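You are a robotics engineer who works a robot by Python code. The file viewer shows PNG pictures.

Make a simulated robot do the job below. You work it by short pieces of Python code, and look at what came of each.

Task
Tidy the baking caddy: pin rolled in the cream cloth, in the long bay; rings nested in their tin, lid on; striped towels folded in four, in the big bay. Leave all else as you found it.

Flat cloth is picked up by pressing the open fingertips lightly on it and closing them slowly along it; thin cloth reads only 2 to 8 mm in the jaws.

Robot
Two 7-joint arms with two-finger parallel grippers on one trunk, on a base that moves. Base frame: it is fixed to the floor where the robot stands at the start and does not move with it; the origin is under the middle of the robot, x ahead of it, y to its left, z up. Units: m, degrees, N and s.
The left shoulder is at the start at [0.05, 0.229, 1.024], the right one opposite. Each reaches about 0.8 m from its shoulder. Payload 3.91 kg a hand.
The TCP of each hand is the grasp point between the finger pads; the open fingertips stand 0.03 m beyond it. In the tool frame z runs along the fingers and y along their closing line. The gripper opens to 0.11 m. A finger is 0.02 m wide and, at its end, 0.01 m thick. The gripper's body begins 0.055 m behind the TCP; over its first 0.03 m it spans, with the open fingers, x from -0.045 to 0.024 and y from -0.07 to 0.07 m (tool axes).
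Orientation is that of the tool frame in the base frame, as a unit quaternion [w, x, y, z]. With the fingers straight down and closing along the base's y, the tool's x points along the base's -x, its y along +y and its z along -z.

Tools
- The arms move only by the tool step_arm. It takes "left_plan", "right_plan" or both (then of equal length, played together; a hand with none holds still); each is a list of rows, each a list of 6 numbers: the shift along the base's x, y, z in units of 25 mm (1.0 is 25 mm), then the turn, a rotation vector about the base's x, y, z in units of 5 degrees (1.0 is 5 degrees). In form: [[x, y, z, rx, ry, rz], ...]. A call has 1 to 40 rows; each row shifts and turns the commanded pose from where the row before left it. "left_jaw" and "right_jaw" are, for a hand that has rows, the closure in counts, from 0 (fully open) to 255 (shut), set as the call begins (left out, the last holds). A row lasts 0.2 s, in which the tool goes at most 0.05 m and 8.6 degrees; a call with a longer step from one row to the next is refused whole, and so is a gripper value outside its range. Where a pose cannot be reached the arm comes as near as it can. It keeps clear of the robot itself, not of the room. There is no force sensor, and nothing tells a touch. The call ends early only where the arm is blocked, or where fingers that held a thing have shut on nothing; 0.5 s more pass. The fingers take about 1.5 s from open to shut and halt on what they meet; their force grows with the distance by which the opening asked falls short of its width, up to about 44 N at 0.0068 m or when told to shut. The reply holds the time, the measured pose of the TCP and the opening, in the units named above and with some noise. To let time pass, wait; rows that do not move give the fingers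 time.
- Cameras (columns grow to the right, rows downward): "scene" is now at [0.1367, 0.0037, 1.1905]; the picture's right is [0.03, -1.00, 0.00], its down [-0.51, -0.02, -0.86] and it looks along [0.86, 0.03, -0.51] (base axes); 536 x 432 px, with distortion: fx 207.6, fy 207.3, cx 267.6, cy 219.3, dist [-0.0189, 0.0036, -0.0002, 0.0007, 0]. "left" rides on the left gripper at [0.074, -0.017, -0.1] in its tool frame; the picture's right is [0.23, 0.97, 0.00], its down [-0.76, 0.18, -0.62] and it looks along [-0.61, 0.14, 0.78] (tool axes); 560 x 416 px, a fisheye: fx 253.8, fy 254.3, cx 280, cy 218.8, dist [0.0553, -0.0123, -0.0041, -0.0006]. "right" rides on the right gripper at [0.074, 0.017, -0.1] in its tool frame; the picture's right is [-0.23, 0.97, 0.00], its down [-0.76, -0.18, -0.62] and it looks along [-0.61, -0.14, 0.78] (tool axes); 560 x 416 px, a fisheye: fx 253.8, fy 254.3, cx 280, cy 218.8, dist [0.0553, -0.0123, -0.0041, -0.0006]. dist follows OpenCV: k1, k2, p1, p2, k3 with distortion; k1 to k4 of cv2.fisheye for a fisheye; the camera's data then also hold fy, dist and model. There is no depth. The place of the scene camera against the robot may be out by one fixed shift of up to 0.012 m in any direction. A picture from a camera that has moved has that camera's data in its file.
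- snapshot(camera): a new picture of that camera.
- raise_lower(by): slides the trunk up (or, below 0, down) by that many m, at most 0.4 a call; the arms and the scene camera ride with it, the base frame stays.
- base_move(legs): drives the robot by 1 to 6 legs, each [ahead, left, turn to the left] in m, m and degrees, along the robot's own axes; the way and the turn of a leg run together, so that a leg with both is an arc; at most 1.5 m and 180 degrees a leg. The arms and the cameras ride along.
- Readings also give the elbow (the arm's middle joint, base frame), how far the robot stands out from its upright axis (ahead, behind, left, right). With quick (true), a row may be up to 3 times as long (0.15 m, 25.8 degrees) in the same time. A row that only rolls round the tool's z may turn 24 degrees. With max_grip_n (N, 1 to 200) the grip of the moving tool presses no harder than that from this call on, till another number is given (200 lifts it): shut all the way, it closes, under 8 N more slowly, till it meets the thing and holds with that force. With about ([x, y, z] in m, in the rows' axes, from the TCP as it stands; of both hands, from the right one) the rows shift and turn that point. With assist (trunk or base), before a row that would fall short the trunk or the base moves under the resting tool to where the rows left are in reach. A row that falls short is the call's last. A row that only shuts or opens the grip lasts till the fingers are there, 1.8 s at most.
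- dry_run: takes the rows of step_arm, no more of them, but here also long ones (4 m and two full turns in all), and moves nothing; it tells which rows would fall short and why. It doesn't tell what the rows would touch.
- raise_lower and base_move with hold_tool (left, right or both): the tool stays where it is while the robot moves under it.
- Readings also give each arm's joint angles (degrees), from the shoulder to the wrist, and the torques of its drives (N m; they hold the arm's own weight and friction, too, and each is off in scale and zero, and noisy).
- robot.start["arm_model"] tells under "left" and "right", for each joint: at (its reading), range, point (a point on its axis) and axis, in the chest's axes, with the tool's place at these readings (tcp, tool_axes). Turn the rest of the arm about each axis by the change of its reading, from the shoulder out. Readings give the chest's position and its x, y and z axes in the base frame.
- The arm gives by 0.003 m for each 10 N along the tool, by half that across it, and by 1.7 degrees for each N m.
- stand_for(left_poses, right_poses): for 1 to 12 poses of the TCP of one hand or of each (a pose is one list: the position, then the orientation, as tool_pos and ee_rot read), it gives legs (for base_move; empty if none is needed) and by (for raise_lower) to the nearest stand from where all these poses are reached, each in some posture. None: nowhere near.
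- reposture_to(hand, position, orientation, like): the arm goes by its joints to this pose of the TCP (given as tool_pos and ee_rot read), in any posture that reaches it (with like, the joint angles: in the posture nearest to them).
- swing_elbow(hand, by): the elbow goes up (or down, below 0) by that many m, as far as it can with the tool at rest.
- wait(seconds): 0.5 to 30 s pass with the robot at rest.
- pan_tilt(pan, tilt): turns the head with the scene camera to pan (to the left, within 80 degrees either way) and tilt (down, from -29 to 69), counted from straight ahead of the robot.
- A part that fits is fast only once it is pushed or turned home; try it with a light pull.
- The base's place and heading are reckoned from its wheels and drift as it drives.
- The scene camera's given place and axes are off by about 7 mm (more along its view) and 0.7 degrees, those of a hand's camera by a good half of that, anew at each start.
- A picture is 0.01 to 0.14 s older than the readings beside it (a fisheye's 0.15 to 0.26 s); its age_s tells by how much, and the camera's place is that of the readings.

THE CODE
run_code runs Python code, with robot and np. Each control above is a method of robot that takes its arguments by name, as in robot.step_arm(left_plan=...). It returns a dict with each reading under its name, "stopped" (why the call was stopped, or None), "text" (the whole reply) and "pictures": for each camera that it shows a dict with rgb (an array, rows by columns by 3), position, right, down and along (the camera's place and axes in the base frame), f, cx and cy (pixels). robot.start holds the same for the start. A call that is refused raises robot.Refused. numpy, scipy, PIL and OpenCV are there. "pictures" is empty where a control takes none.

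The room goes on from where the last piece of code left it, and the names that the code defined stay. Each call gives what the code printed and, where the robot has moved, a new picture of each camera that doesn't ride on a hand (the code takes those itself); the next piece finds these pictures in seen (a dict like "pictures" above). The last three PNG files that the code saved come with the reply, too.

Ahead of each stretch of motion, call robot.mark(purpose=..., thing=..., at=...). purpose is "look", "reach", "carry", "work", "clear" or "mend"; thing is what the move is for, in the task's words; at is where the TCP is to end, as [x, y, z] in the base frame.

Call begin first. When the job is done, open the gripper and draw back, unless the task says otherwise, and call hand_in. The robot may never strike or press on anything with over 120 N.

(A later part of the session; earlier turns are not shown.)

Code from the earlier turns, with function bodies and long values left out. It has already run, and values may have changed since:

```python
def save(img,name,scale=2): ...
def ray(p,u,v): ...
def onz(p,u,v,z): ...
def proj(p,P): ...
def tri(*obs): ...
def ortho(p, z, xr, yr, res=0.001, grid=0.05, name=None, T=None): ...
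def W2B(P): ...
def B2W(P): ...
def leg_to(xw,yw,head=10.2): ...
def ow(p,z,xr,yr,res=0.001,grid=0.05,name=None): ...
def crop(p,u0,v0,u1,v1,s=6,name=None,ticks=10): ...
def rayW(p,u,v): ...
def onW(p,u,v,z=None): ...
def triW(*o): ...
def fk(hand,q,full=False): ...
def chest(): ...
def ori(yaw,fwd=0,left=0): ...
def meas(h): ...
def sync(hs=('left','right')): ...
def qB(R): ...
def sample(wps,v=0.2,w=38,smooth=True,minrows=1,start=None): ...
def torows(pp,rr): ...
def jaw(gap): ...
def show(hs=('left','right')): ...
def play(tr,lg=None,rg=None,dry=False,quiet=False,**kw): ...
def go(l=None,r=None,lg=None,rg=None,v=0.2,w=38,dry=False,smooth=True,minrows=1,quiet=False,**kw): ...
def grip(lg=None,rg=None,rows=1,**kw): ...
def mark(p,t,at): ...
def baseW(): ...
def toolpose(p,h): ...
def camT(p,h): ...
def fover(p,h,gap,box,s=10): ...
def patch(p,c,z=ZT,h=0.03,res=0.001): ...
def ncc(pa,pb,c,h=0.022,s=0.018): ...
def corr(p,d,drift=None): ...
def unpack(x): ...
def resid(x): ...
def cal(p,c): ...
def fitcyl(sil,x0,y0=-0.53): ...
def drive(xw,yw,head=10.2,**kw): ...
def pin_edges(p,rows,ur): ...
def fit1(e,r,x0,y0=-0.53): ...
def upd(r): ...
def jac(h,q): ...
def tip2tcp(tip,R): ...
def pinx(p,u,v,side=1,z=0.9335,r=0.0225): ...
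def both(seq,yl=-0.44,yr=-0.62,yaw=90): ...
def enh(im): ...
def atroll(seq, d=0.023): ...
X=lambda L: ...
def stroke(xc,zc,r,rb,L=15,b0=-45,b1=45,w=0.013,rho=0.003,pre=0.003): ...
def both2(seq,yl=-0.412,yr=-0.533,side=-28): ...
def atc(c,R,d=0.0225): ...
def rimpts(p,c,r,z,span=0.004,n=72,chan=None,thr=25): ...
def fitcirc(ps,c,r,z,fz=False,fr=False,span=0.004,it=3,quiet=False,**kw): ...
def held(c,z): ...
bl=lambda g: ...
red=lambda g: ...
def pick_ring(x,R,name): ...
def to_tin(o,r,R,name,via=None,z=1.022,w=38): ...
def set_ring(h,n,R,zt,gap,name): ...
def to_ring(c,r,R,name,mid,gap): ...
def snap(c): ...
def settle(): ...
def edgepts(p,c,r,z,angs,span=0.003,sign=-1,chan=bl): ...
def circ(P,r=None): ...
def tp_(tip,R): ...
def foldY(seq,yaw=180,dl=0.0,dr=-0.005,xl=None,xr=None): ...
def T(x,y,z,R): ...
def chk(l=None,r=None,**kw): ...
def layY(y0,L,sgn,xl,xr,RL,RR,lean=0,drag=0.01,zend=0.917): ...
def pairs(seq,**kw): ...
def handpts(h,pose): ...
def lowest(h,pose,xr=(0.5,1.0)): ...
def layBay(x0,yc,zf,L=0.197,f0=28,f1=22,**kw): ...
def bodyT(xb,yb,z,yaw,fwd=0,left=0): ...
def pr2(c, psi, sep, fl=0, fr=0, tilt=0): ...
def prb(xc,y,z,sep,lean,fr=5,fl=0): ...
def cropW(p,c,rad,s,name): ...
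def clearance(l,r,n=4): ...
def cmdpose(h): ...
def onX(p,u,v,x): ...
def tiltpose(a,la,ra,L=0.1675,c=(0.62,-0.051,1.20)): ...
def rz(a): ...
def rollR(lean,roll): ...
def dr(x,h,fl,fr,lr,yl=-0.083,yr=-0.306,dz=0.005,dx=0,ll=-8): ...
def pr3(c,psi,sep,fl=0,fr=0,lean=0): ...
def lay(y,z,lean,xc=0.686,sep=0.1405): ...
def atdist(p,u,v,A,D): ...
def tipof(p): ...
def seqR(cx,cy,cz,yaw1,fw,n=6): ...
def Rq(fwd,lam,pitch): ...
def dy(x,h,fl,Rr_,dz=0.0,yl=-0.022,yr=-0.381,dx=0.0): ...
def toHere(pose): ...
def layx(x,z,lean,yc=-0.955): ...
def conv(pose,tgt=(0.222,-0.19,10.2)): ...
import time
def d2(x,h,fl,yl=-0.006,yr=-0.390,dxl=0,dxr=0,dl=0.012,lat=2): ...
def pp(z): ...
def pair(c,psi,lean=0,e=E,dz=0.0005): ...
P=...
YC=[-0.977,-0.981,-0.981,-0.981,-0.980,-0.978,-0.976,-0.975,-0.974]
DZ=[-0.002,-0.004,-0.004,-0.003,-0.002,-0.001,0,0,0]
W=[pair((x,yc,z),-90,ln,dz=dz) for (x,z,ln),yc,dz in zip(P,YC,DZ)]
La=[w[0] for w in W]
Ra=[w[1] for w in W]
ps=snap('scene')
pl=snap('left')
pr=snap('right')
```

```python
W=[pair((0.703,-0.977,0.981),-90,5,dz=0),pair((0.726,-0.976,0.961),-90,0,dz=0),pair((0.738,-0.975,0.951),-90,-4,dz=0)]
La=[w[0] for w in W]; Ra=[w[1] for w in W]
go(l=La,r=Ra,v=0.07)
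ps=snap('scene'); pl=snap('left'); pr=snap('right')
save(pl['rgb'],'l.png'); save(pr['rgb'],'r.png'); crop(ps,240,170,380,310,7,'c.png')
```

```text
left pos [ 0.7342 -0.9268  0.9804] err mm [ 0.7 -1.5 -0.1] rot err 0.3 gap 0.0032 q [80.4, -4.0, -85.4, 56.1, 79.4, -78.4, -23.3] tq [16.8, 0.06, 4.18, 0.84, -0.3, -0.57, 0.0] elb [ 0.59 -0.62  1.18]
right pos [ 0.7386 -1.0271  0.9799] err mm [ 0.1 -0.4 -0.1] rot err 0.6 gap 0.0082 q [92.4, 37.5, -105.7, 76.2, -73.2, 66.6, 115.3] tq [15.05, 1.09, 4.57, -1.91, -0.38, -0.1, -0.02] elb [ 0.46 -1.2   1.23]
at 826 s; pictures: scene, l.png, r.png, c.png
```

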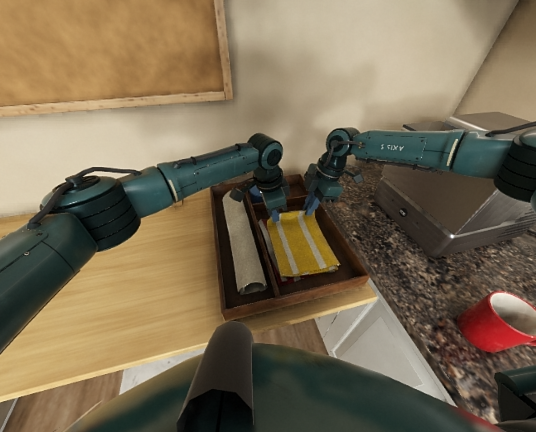

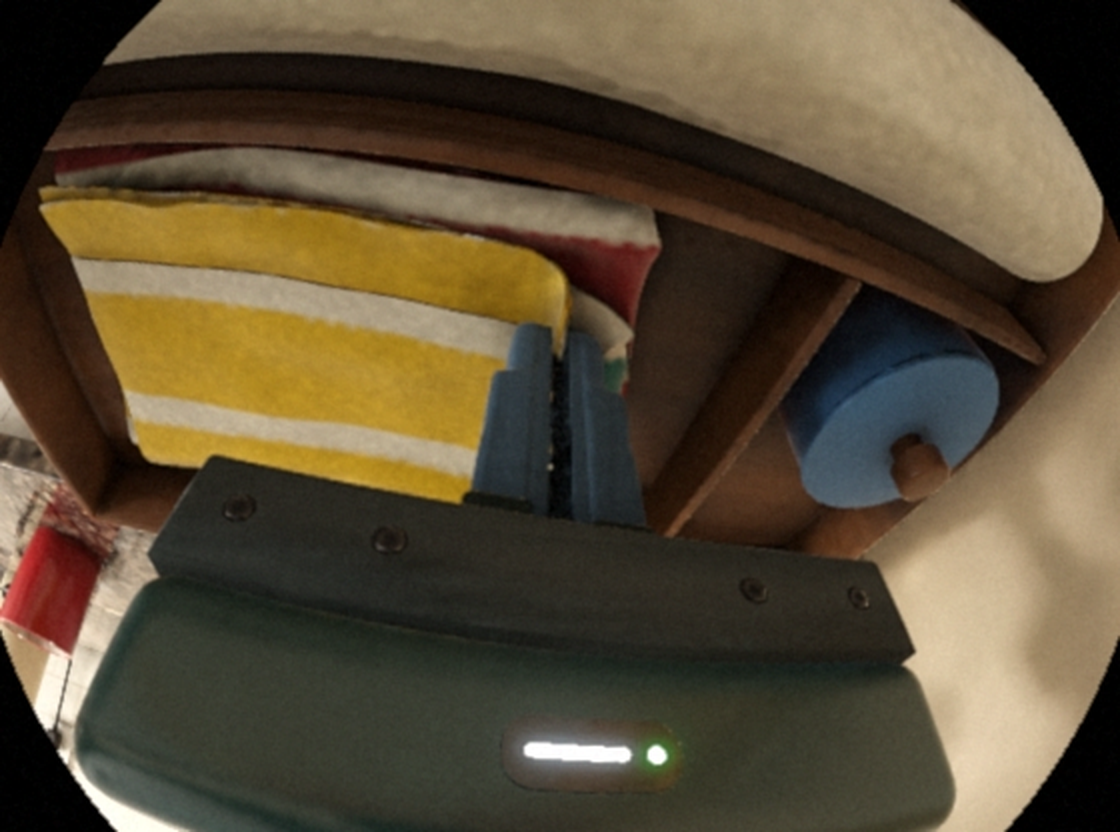

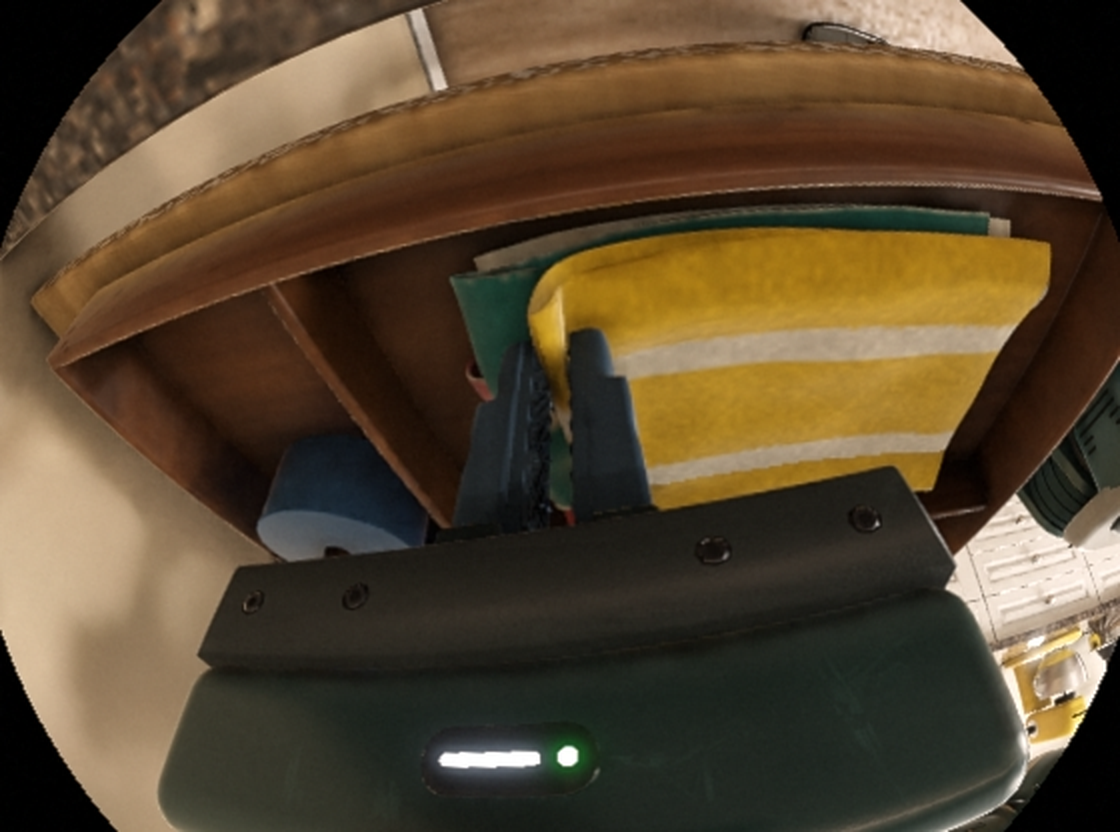

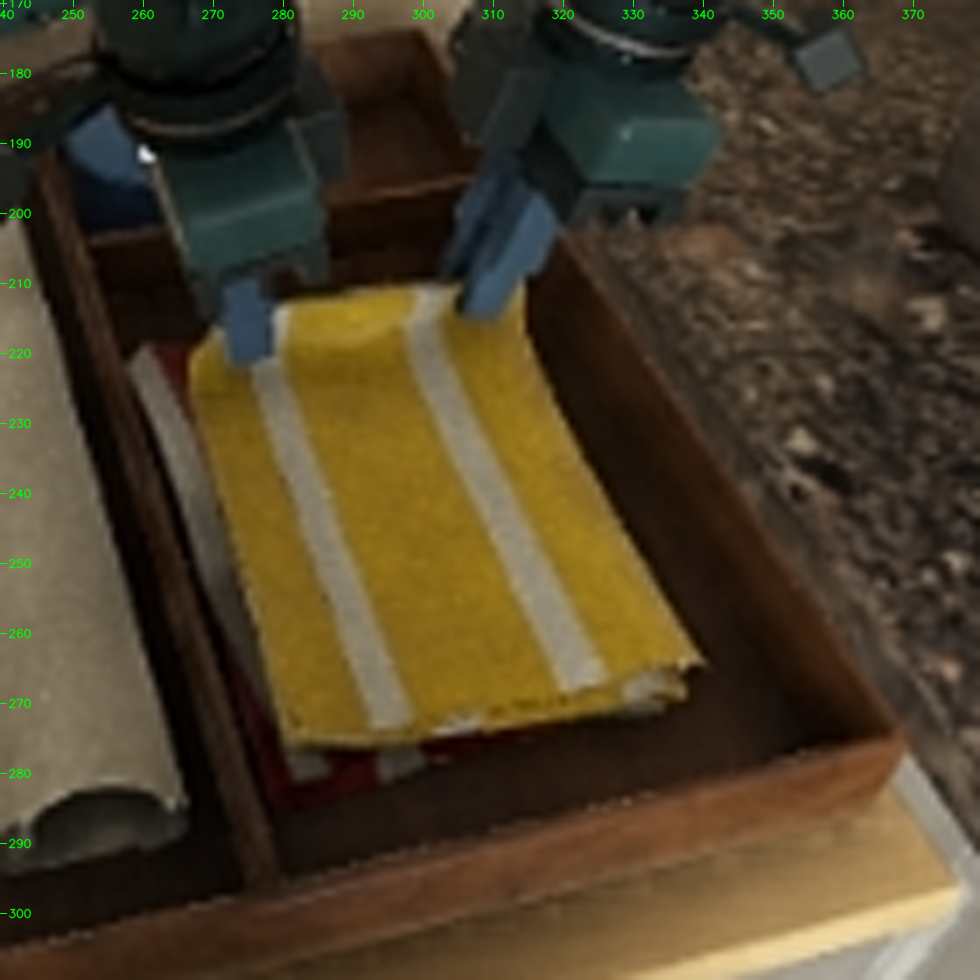

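```python
W=[pair((0.752,-0.975,0.957),-90,-4,dz=0),pair((0.764,-0.975,0.975),-90,-4,dz=0),pair((0.755,-0.975,1.02),-90,-2,dz=0),pair((0.69,-0.975,1.07),-90,0,dz=0)]
La=[w[0] for w in W]; Ra=[w[1] for w in W]
assert chk(La,Ra)=='OK'
mark('clear','yellow striped towel',La[-1][0])
grip(lg=0.02,rg=0.024)
go(l=La,r=Ra,v=0.08)
settle()
ps=snap('scene'); pl=snap('left'); pr=snap('right')
save(pl['rgb'],'l.png'); save(pr['rgb'],'r.png'); crop(ps,240,170,380,310,7,'c.png')
```

```text
7 rows; every row is in reach
left pos [ 0.7344 -0.9264  0.9805] err mm [ 0.9 -1.1  0. ] rot err 0.3 gap 0.02 q [80.4, -3.9, -85.4, 56.2, 79.4, -78.4, -23.2] tq [16.52, -1.96, 4.61, 1.2, 0.05, 0.1, 0.0] elb [ 0.59 -0.62  1.18]
right pos [ 0.7375 -1.0267  0.9804] err mm [-0.9  0.   0.4] rot err 0.1 gap 0.0242 q [92.6, 37.6, -105.8, 76.6, -73.5, 66.5, 116.0] tq [15.39, -0.24, 5.71, -0.76, 0.16, -0.23, 0.08] elb [ 0.46 -1.2   1.23]
left pos [ 0.6882 -0.9255  1.1002] err mm [ 0.7 -0.2  0.7] rot err 0.4 gap 0.02 q [90.2, -1.6, -77.9, 67.0, 87.4, -91.5, -14.0] tq [15.47, -0.84, 5.35, 0.79, 0.1, 0.09, 0.01] elb [ 0.6  -0.61  1.23]
right pos [ 0.6919 -1.0268  1.0994] err mm [-0.6  0.   0.3] rot err 0.2 gap 0.0242 q [104.9, 43.9, -101.5, 87.1, -67.6, 81.5, 123.3] tq [13.43, -1.87, 5.82, -0.99, 0.25, -0.26, 0.01] elb [ 0.43 -1.22  1.28]
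at 831 s; pictures: scene, l.png, r.png, c.png
```

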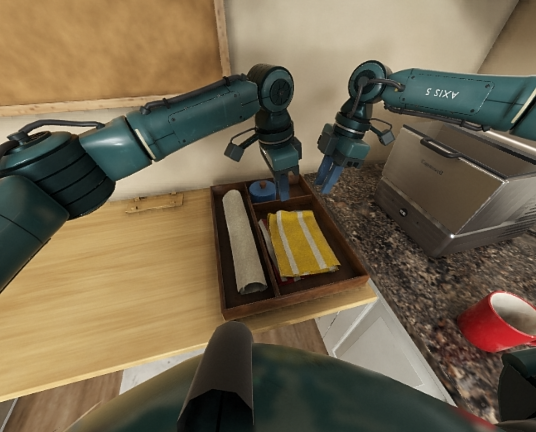

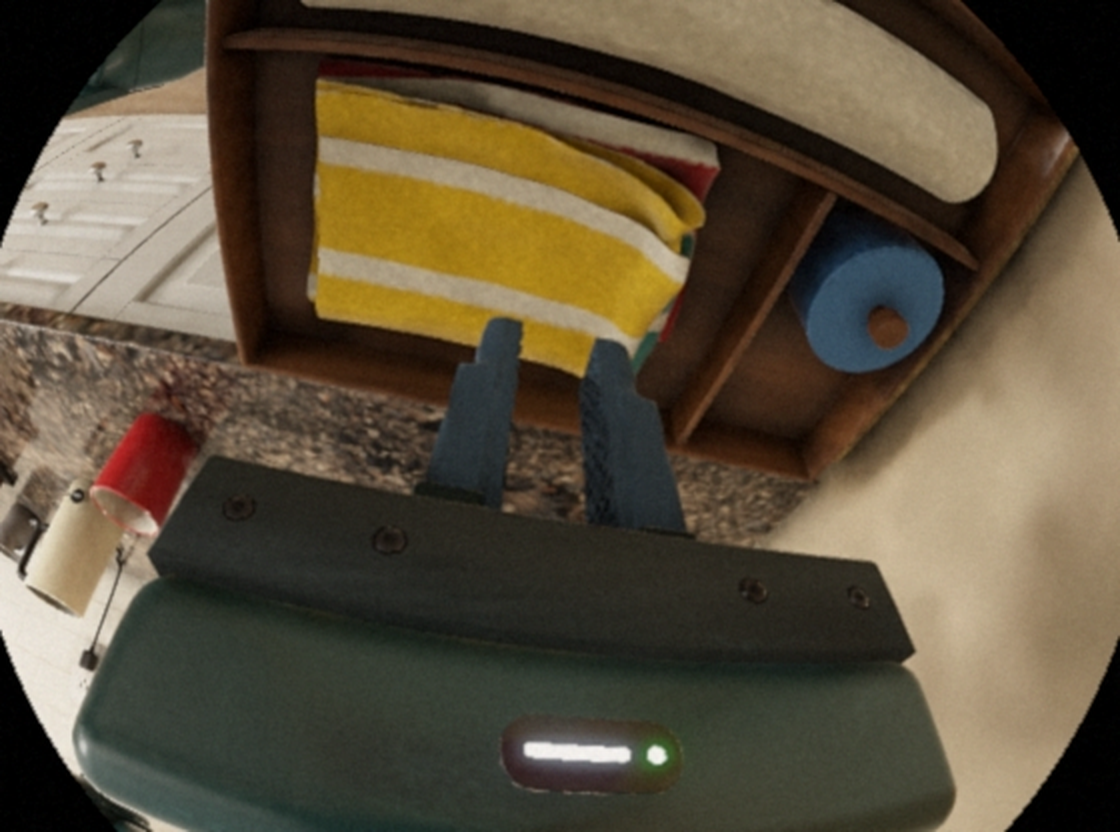

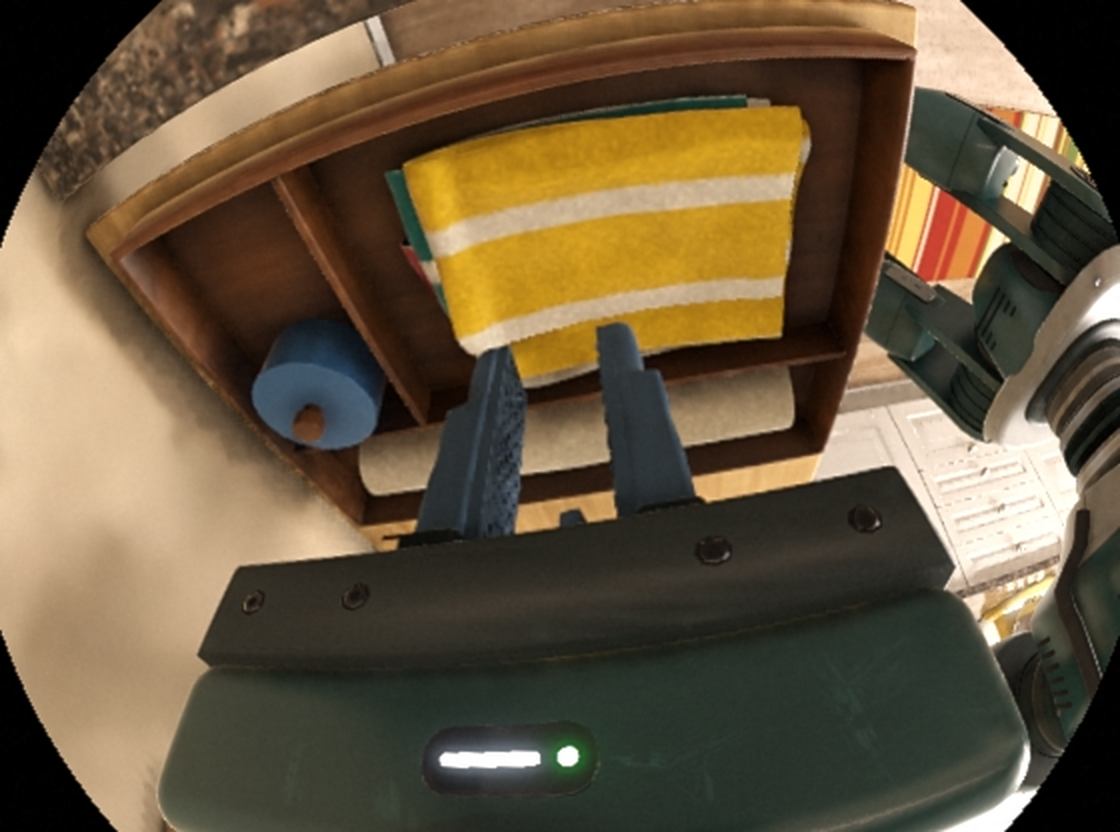

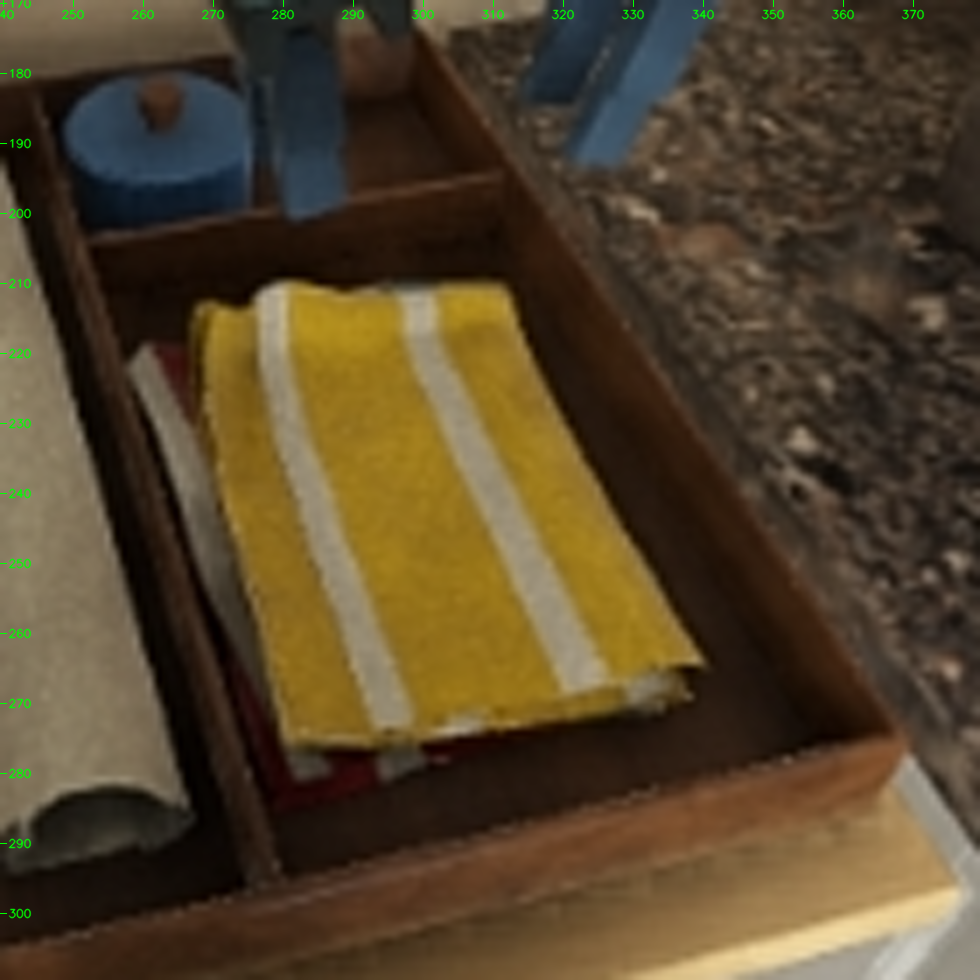

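```python
crop(pl,290,60,370,200,7,'a.png'); crop(pr,185,65,275,200,7,'b.png')
print('plain corner',triW((pl,158,45),(pr,390.5,168.5)))
print('white corner',triW((pl,160,68),(pr,391.5,149)))
print('bulb corner',triW((pl,159,158),(pr,400,53)))
print('spine white',triW((pl,344,131),(pr,238,177)), triW((ps,279,210),(pl,343.5,135)))
print('spine stripe',triW((pl,320,171),(pr,217,122)), triW((ps,300,210.5),(pr,216,121)))
print('spine bulb',triW((ps,312,210),(pr,201.5,83)))
print('mid white',triW((pl,262,92),(pr,310,152)))
ow(pl,0.94,(0.48,0.84),(-1.10,-0.85),res=0.0004,grid=0.02,name='c.png')
```

```text
plain corner (array([ 0.5669, -0.8944,  0.952 ]), [0.0016, 0.0016])
white corner (array([ 0.5653, -0.9199,  0.9441]), [0.0012, 0.0012])
bulb corner (array([ 0.558 , -1.0376,  0.9391]), [0.0027, 0.0027])
spine white (array([ 0.7537, -0.9399,  0.9639]), [0.0008, 0.0008]) (array([ 0.758 , -0.9463,  0.9571]), [0.0013, 0.0013])
spine stripe (array([ 0.7537, -1.0059,  0.9477]), [0.0001, 0.0001]) (array([ 0.7528, -1.0082,  0.946 ]), [0.0024, 0.0024])
spine bulb (array([ 0.7535, -1.049 ,  0.9371]), [0.0023, 0.0023])
mid white (array([ 0.6677, -0.932 ,  0.9369]), [0.0009, 0.0009])
at 831 s; pictures: a.png, b.png, c.png
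```

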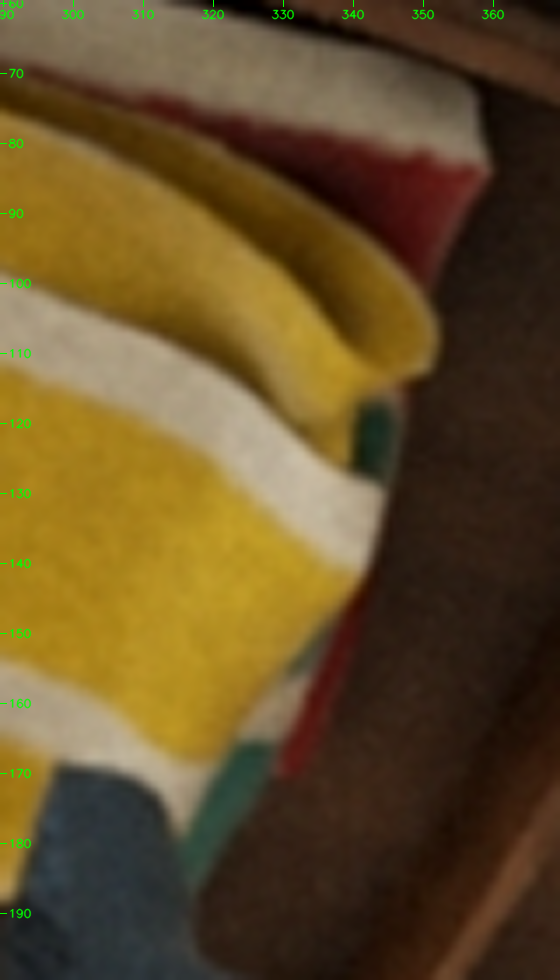

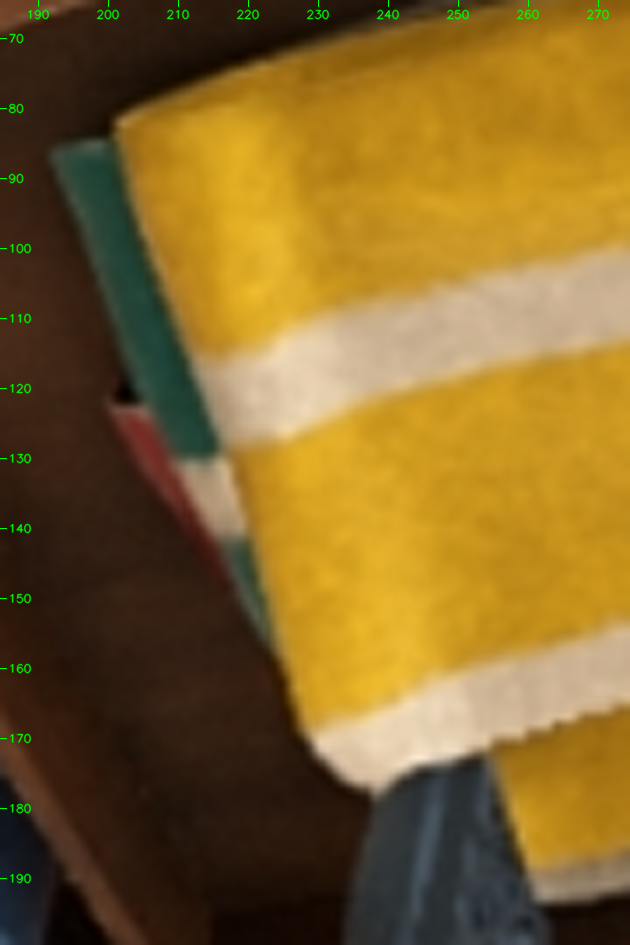

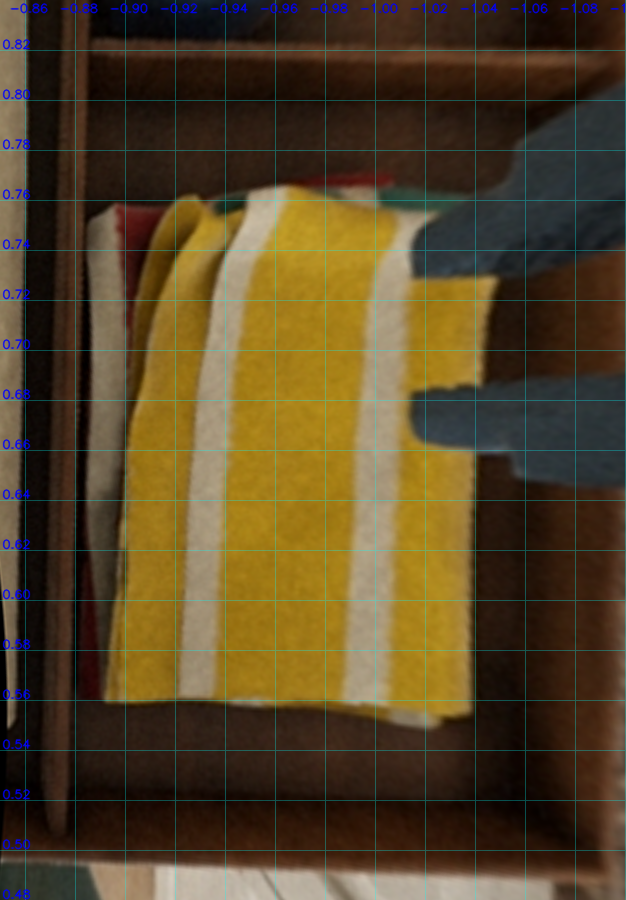

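```python
La=[T(0.62,-0.84,1.15,ori(90,0,-8)),T(0.54,-0.68,1.19,ori(90,0,-5))]
Ra=[T(0.62,-1.03,1.15,ori(-90,0,12)),T(0.52,-1.04,1.20,ori(-90,0,10))]
print(clearance([meas('left')]+La,[meas('right')]+Ra))
assert chk(La,Ra)=='OK'
mark('clear','baking caddy',La[-1][0])
go(l=La,r=Ra,lg=0.11,rg=0.11,v=0.18)
settle()
ps=snap('scene'); pl=snap('left'); pr=snap('right')
save(pl['rgb'],'l.png'); save(pr['rgb'],'r.png'); crop(ps,195,160,385,330,5.5,'c.png')
```

```text
0.036
10 rows; every row is in reach
left pos [ 0.5405 -0.6781  1.22  ] err mm [ 0.5 -0.7  0.1] rot err 0.3 gap 0.11 q [108.9, 42.9, -71.8, 122.6, 119.0, -102.1, 4.4] tq [10.01, -1.43, 4.44, -2.56, 0.13, -0.1, -0.04] elb [ 0.55 -0.38  1.31]
right pos [ 0.5192 -1.045   1.23  ] err mm [-0.8  0.3  0.5] rot err 0.3 gap 0.11 q [126.9, 63.9, -94.9, 116.5, -55.3, 99.7, 139.9] tq [9.11, -4.07, 4.5, -2.44, 0.22, -0.19, 0.04] elb [ 0.32 -1.28  1.32]
at 834 s; pictures: scene, l.png, r.png, c.png
```

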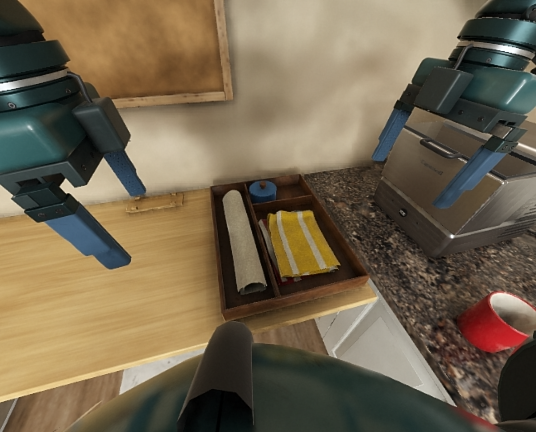

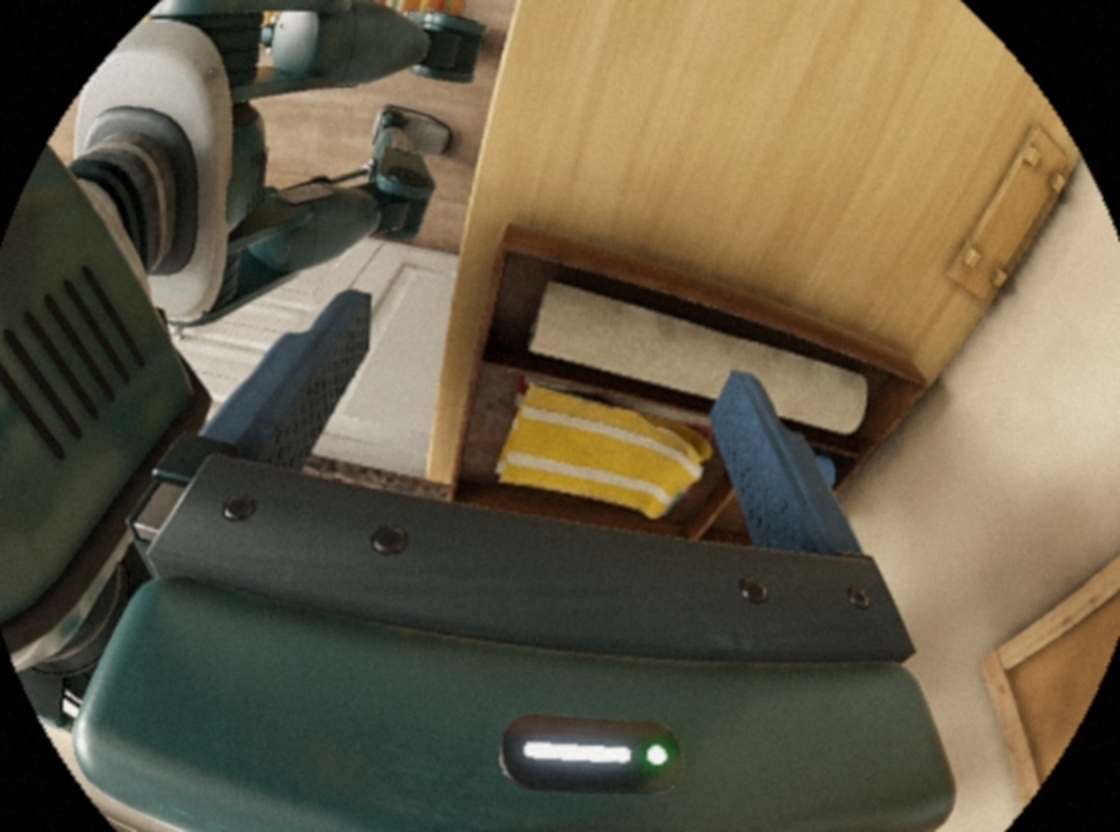

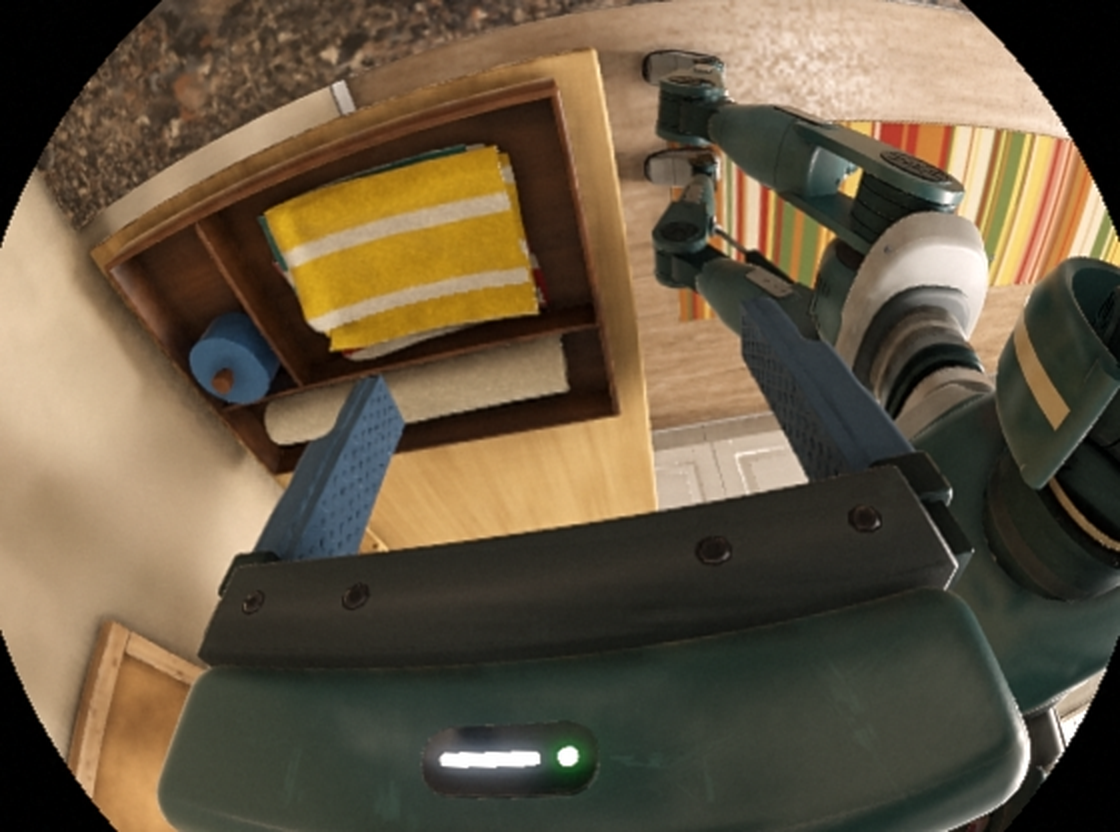

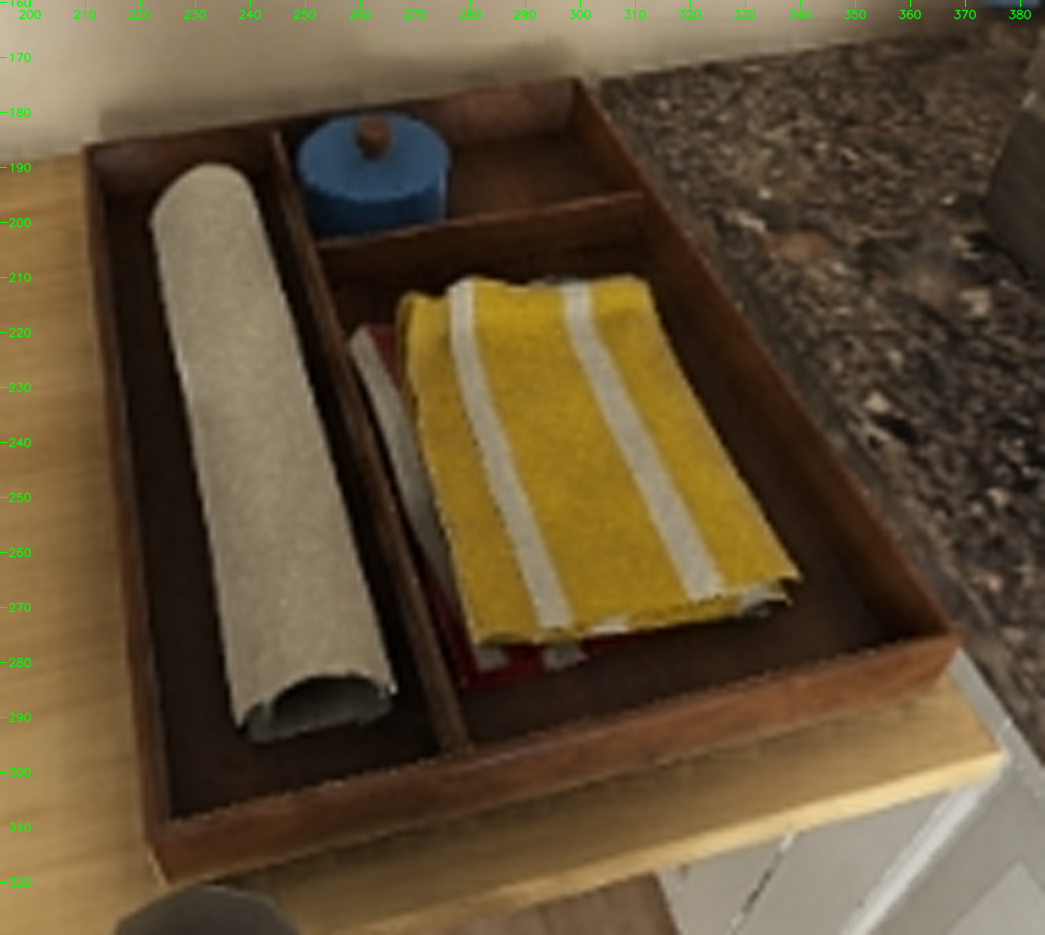

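```python
p0=robot.start['pictures']['scene']
save(p0['rgb'],'start.png')
time.sleep(2)
ps=snap('scene'); save(ps['rgb'],'end.png')
```

```text
at 834 s; pictures: start.png, end.png
```

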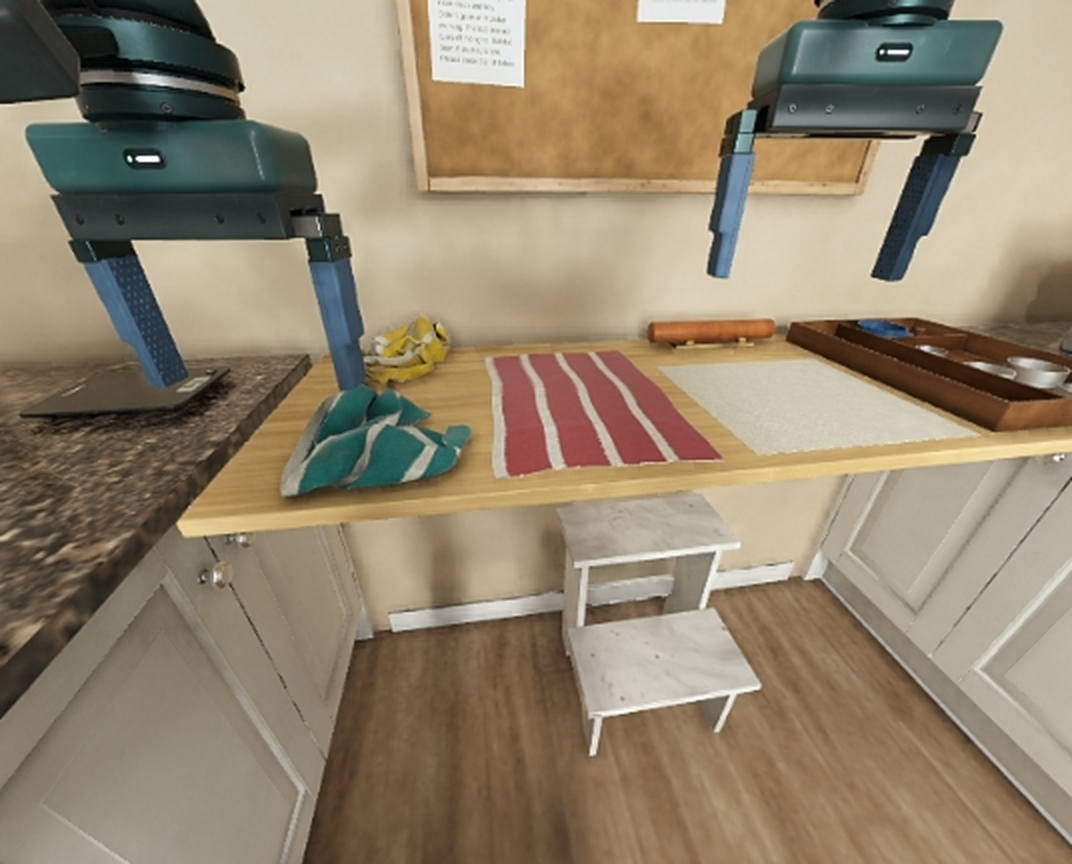

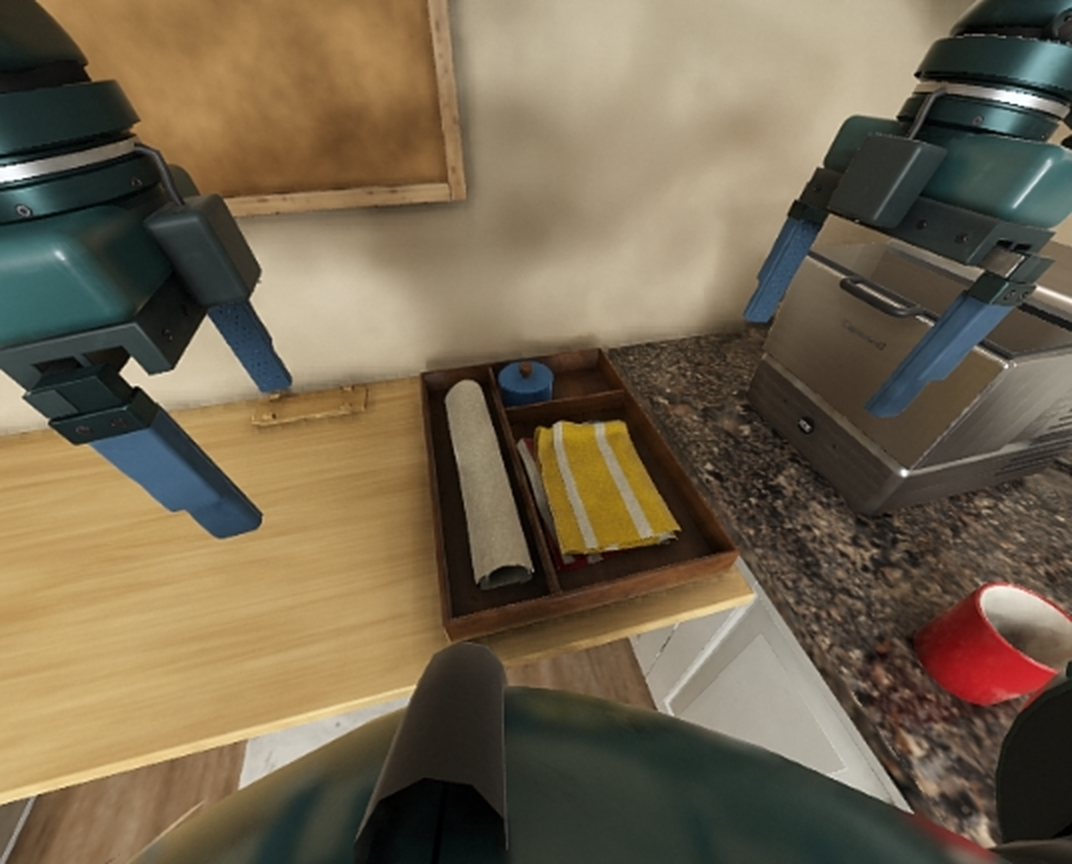

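Request:
hand_in()

```text
Handed in.
```

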